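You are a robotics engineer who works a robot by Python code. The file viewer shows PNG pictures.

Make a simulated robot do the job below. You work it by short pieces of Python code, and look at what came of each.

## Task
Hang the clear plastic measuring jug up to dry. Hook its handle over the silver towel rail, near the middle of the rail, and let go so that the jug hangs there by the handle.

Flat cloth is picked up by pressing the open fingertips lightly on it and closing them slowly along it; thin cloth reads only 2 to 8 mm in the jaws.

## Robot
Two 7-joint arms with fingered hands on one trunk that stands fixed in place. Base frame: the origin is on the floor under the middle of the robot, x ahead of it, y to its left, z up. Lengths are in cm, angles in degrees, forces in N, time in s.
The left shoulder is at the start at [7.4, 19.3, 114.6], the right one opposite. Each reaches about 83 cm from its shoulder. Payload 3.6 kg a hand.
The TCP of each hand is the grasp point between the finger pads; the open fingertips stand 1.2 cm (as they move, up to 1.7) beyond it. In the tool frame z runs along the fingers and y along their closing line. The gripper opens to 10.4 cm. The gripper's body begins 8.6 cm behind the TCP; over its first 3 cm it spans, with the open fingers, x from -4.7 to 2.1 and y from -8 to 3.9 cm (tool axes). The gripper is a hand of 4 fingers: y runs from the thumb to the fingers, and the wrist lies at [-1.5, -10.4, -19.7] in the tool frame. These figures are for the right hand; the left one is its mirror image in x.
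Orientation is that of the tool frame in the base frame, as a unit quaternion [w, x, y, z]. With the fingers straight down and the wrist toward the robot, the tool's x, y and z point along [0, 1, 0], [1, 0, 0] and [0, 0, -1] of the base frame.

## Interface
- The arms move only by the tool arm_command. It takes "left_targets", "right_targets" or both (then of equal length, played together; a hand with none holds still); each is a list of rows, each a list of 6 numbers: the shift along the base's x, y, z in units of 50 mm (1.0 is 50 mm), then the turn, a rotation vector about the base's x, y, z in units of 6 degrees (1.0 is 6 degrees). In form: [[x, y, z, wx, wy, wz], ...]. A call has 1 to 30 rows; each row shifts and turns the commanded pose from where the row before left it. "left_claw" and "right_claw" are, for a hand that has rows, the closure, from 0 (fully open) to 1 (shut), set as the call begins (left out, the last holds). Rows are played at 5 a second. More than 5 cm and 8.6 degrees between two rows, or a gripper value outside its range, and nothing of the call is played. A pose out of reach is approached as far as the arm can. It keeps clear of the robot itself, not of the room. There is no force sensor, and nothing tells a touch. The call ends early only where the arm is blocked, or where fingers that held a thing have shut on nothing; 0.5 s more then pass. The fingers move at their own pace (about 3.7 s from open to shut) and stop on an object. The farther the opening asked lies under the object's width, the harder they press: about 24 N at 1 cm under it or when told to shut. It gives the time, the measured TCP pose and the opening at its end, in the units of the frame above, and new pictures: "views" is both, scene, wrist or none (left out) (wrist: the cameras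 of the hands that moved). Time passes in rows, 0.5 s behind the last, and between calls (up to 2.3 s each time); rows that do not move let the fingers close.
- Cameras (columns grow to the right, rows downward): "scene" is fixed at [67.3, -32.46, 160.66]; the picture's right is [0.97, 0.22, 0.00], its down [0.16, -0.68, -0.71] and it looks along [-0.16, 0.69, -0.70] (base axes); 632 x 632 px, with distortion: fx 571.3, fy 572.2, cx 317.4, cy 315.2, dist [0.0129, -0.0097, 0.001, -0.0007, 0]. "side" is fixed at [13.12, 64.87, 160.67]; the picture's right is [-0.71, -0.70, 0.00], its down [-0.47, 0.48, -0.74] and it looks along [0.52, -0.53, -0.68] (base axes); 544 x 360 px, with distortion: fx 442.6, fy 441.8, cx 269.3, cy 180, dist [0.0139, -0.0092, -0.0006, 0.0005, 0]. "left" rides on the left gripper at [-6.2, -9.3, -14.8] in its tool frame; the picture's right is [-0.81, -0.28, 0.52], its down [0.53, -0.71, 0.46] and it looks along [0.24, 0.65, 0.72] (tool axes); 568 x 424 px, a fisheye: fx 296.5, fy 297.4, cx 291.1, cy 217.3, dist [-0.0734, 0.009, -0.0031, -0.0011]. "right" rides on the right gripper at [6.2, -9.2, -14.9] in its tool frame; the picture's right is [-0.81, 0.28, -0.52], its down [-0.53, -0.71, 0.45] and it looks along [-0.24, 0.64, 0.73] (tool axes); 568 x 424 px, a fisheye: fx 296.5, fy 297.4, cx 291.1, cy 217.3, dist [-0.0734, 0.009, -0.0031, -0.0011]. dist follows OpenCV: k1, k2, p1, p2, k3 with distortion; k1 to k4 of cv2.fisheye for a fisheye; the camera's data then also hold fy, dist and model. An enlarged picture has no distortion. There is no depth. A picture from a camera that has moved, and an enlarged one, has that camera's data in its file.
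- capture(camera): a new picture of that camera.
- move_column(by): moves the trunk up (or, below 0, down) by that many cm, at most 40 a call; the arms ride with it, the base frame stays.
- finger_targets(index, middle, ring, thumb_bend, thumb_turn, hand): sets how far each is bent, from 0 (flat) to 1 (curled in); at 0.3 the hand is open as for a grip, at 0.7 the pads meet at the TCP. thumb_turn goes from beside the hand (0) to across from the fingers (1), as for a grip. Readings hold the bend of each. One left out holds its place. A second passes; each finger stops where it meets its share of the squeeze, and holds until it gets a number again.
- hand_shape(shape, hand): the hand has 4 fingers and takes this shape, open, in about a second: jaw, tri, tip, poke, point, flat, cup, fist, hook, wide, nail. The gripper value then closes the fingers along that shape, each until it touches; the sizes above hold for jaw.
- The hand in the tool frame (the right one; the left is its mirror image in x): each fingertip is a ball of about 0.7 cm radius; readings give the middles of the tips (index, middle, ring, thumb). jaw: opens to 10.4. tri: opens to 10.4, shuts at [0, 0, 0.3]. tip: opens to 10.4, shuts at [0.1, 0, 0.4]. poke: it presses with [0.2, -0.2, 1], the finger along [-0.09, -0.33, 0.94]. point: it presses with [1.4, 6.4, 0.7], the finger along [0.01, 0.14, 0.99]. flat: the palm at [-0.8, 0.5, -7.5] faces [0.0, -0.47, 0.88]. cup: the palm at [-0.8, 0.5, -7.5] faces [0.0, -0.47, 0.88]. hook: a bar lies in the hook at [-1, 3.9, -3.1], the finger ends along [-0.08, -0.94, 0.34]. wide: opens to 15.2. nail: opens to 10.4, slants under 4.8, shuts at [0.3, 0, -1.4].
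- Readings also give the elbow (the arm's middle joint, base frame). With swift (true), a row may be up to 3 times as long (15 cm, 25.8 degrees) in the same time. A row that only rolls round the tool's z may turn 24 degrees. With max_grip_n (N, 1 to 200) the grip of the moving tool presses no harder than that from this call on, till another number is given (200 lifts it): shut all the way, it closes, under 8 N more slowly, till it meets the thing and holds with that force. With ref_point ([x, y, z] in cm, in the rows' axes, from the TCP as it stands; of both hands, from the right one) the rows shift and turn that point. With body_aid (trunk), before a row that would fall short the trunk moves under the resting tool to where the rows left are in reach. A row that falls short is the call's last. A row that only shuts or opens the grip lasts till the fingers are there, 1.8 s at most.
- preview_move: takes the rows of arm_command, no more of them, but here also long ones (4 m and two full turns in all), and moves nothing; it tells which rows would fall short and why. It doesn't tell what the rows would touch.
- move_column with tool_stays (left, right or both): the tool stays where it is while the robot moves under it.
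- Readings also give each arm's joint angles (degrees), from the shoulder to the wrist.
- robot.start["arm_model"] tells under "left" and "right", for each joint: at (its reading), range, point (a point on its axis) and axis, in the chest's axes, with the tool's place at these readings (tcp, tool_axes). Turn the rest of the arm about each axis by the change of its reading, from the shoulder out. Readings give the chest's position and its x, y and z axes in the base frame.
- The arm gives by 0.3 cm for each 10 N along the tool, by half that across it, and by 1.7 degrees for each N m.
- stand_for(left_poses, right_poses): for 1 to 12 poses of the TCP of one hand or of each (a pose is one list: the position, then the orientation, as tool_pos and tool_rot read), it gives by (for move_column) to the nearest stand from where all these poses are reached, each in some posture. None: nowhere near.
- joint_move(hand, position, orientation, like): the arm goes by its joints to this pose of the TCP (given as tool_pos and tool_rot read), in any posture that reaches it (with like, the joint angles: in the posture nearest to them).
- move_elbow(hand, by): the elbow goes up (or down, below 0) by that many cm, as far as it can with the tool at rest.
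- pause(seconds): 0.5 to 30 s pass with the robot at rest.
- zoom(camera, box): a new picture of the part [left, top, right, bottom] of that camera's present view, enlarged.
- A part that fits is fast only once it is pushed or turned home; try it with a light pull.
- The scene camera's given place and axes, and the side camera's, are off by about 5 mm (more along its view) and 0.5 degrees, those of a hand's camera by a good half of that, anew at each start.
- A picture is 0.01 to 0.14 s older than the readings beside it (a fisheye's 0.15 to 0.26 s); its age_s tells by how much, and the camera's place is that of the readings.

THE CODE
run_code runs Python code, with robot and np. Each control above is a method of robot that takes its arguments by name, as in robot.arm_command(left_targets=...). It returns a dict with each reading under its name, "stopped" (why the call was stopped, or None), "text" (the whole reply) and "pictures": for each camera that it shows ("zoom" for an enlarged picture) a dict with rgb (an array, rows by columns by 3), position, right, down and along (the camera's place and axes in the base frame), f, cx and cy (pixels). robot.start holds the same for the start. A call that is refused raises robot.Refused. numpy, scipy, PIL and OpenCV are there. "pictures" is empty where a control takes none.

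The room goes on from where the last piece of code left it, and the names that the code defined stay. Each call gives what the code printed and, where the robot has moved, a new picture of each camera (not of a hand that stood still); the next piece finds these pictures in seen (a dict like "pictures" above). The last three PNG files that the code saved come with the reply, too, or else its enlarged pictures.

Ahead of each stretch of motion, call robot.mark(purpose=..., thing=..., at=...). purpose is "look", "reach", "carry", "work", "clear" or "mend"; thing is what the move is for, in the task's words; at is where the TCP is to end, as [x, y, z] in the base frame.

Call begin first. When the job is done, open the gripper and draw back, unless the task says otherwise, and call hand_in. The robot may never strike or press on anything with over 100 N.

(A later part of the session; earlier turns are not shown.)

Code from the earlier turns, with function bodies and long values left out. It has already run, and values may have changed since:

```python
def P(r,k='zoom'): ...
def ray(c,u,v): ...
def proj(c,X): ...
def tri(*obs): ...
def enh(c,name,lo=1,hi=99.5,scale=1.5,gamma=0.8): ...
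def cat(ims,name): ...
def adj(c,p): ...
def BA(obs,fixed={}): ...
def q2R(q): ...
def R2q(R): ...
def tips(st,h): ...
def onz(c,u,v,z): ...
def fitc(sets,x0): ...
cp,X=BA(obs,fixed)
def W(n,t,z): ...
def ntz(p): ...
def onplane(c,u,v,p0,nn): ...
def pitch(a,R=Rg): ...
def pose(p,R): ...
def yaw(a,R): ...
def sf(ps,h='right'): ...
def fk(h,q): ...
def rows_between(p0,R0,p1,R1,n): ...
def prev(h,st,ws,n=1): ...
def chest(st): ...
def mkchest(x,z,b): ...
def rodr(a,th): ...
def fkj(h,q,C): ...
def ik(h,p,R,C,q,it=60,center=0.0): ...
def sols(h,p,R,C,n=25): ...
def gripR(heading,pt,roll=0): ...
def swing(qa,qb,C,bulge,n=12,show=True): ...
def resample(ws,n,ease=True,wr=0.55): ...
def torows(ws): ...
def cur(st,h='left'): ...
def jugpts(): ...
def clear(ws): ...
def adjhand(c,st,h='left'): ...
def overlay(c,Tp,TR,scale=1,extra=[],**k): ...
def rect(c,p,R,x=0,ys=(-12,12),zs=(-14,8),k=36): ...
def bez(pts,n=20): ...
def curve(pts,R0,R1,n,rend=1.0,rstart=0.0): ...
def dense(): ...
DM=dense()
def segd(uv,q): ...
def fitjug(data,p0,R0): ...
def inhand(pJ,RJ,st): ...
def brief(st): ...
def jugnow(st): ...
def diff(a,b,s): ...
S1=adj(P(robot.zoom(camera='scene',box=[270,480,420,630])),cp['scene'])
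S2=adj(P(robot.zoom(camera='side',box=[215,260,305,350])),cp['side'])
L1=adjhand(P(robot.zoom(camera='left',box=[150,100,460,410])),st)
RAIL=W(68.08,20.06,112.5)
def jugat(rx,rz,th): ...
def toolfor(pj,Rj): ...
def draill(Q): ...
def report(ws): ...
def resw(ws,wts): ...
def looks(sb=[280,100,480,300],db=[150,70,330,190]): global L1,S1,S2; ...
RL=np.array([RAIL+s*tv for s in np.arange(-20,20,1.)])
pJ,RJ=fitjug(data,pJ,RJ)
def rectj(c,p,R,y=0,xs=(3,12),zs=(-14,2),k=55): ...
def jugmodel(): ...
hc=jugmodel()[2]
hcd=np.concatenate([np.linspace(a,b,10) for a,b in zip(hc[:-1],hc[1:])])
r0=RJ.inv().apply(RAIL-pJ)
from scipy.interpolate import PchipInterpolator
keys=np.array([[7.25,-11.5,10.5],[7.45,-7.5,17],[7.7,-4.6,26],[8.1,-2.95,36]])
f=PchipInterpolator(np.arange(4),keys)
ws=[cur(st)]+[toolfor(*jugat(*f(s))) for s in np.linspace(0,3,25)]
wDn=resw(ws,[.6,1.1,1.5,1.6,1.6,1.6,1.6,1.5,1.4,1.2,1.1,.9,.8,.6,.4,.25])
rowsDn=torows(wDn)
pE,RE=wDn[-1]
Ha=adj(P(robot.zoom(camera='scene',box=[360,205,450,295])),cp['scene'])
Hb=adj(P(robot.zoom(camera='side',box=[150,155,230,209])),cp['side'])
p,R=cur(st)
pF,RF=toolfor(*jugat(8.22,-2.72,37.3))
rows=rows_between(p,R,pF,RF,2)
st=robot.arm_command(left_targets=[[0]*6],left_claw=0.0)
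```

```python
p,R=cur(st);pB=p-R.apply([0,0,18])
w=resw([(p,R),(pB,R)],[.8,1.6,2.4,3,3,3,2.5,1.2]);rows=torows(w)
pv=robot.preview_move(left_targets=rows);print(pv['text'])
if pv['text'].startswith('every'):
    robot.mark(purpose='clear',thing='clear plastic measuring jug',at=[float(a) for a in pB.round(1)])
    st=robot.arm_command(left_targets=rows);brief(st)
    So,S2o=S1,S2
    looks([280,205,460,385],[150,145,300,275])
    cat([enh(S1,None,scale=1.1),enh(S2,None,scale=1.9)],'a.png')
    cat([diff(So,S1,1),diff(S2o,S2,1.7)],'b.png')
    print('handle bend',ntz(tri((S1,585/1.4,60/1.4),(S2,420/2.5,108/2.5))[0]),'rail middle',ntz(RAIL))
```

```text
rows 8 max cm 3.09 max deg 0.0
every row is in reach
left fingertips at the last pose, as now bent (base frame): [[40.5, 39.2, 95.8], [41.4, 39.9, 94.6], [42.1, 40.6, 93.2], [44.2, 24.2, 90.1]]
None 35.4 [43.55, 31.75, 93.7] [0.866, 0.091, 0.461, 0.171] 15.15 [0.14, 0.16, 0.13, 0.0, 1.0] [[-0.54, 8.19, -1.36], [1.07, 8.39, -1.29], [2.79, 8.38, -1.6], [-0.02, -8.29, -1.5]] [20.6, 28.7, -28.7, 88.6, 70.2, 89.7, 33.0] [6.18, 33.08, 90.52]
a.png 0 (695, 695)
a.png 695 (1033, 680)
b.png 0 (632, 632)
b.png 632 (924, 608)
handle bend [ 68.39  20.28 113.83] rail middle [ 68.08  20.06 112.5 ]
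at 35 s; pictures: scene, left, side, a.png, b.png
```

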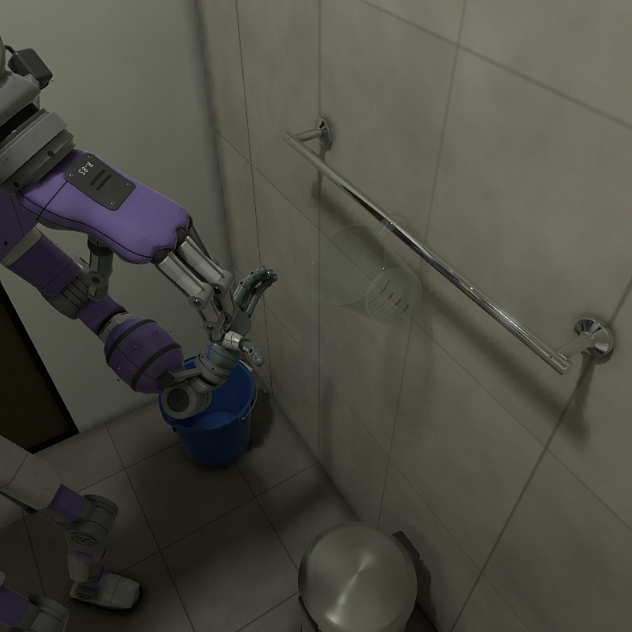

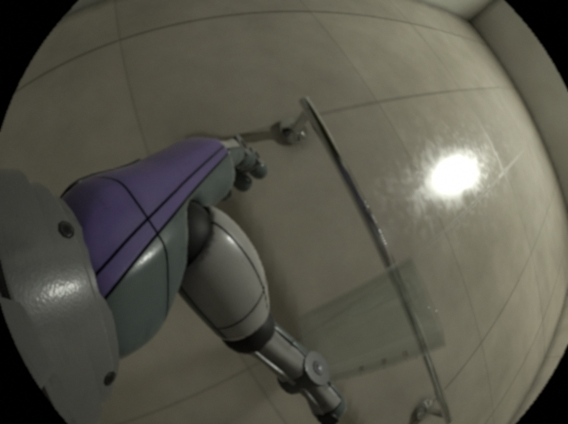

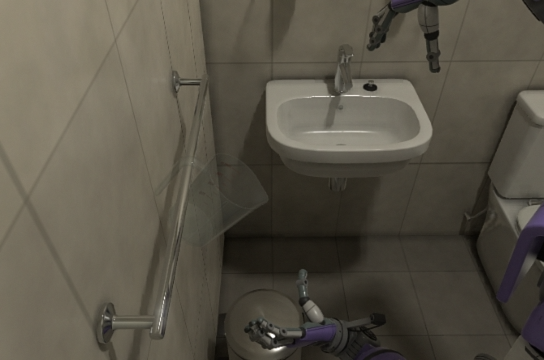

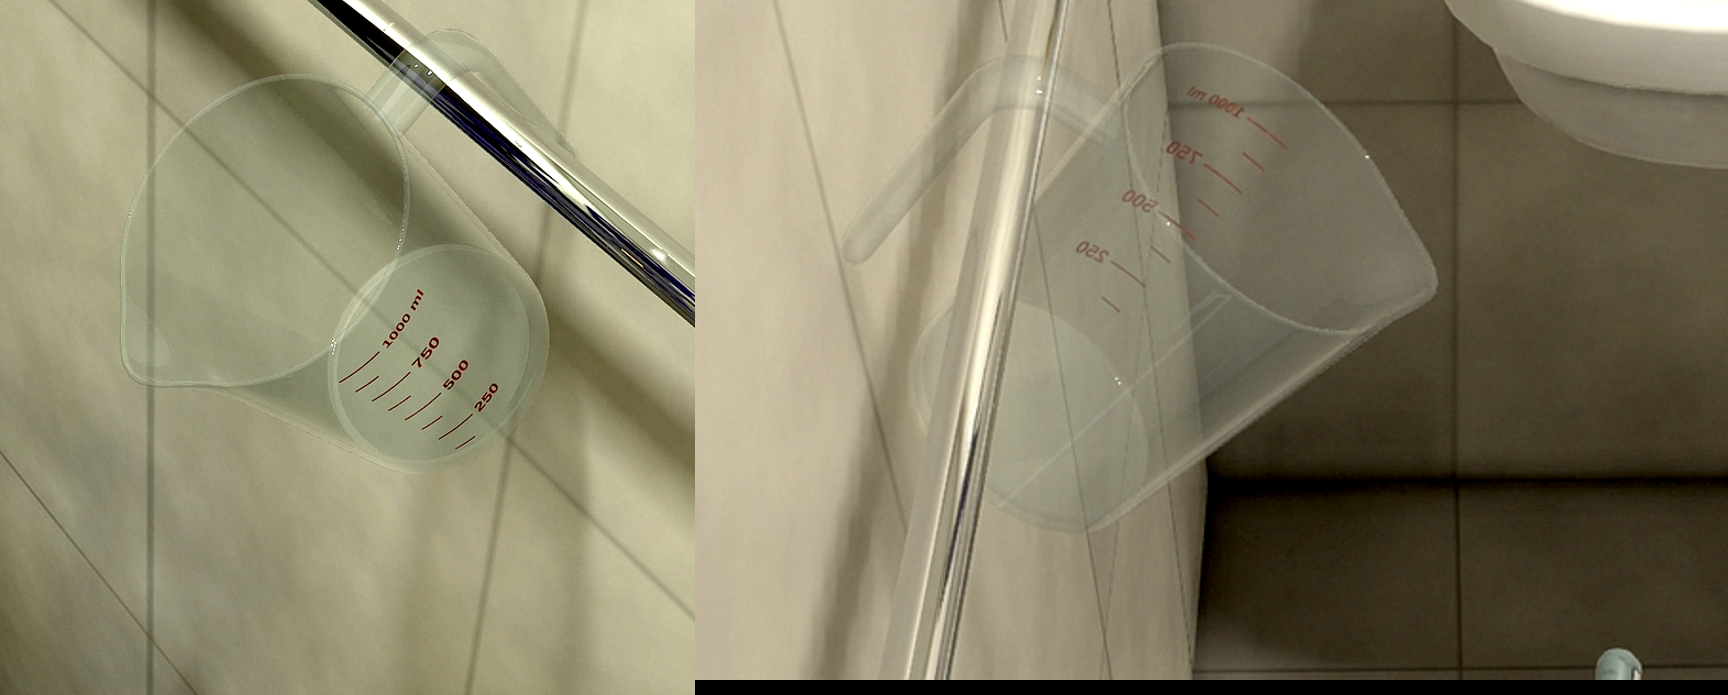

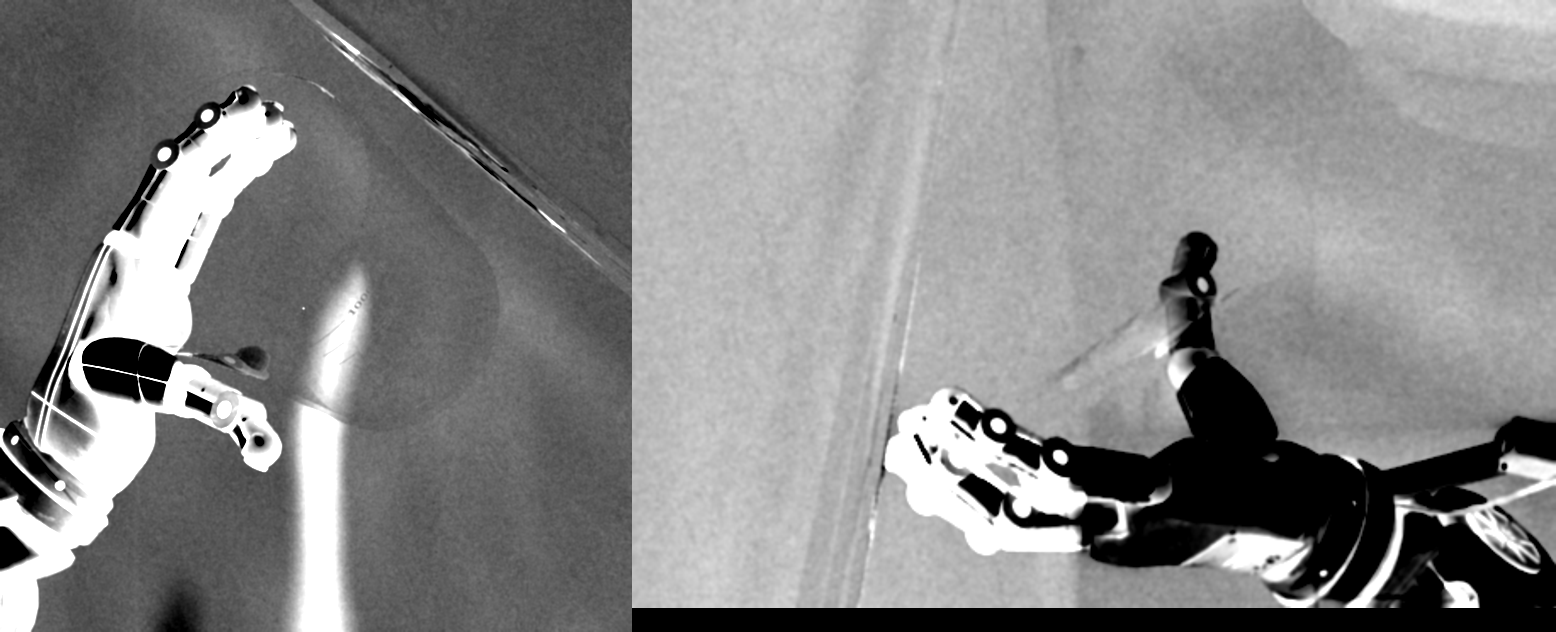

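Request:
hand_in()

```text
Handed in.
```

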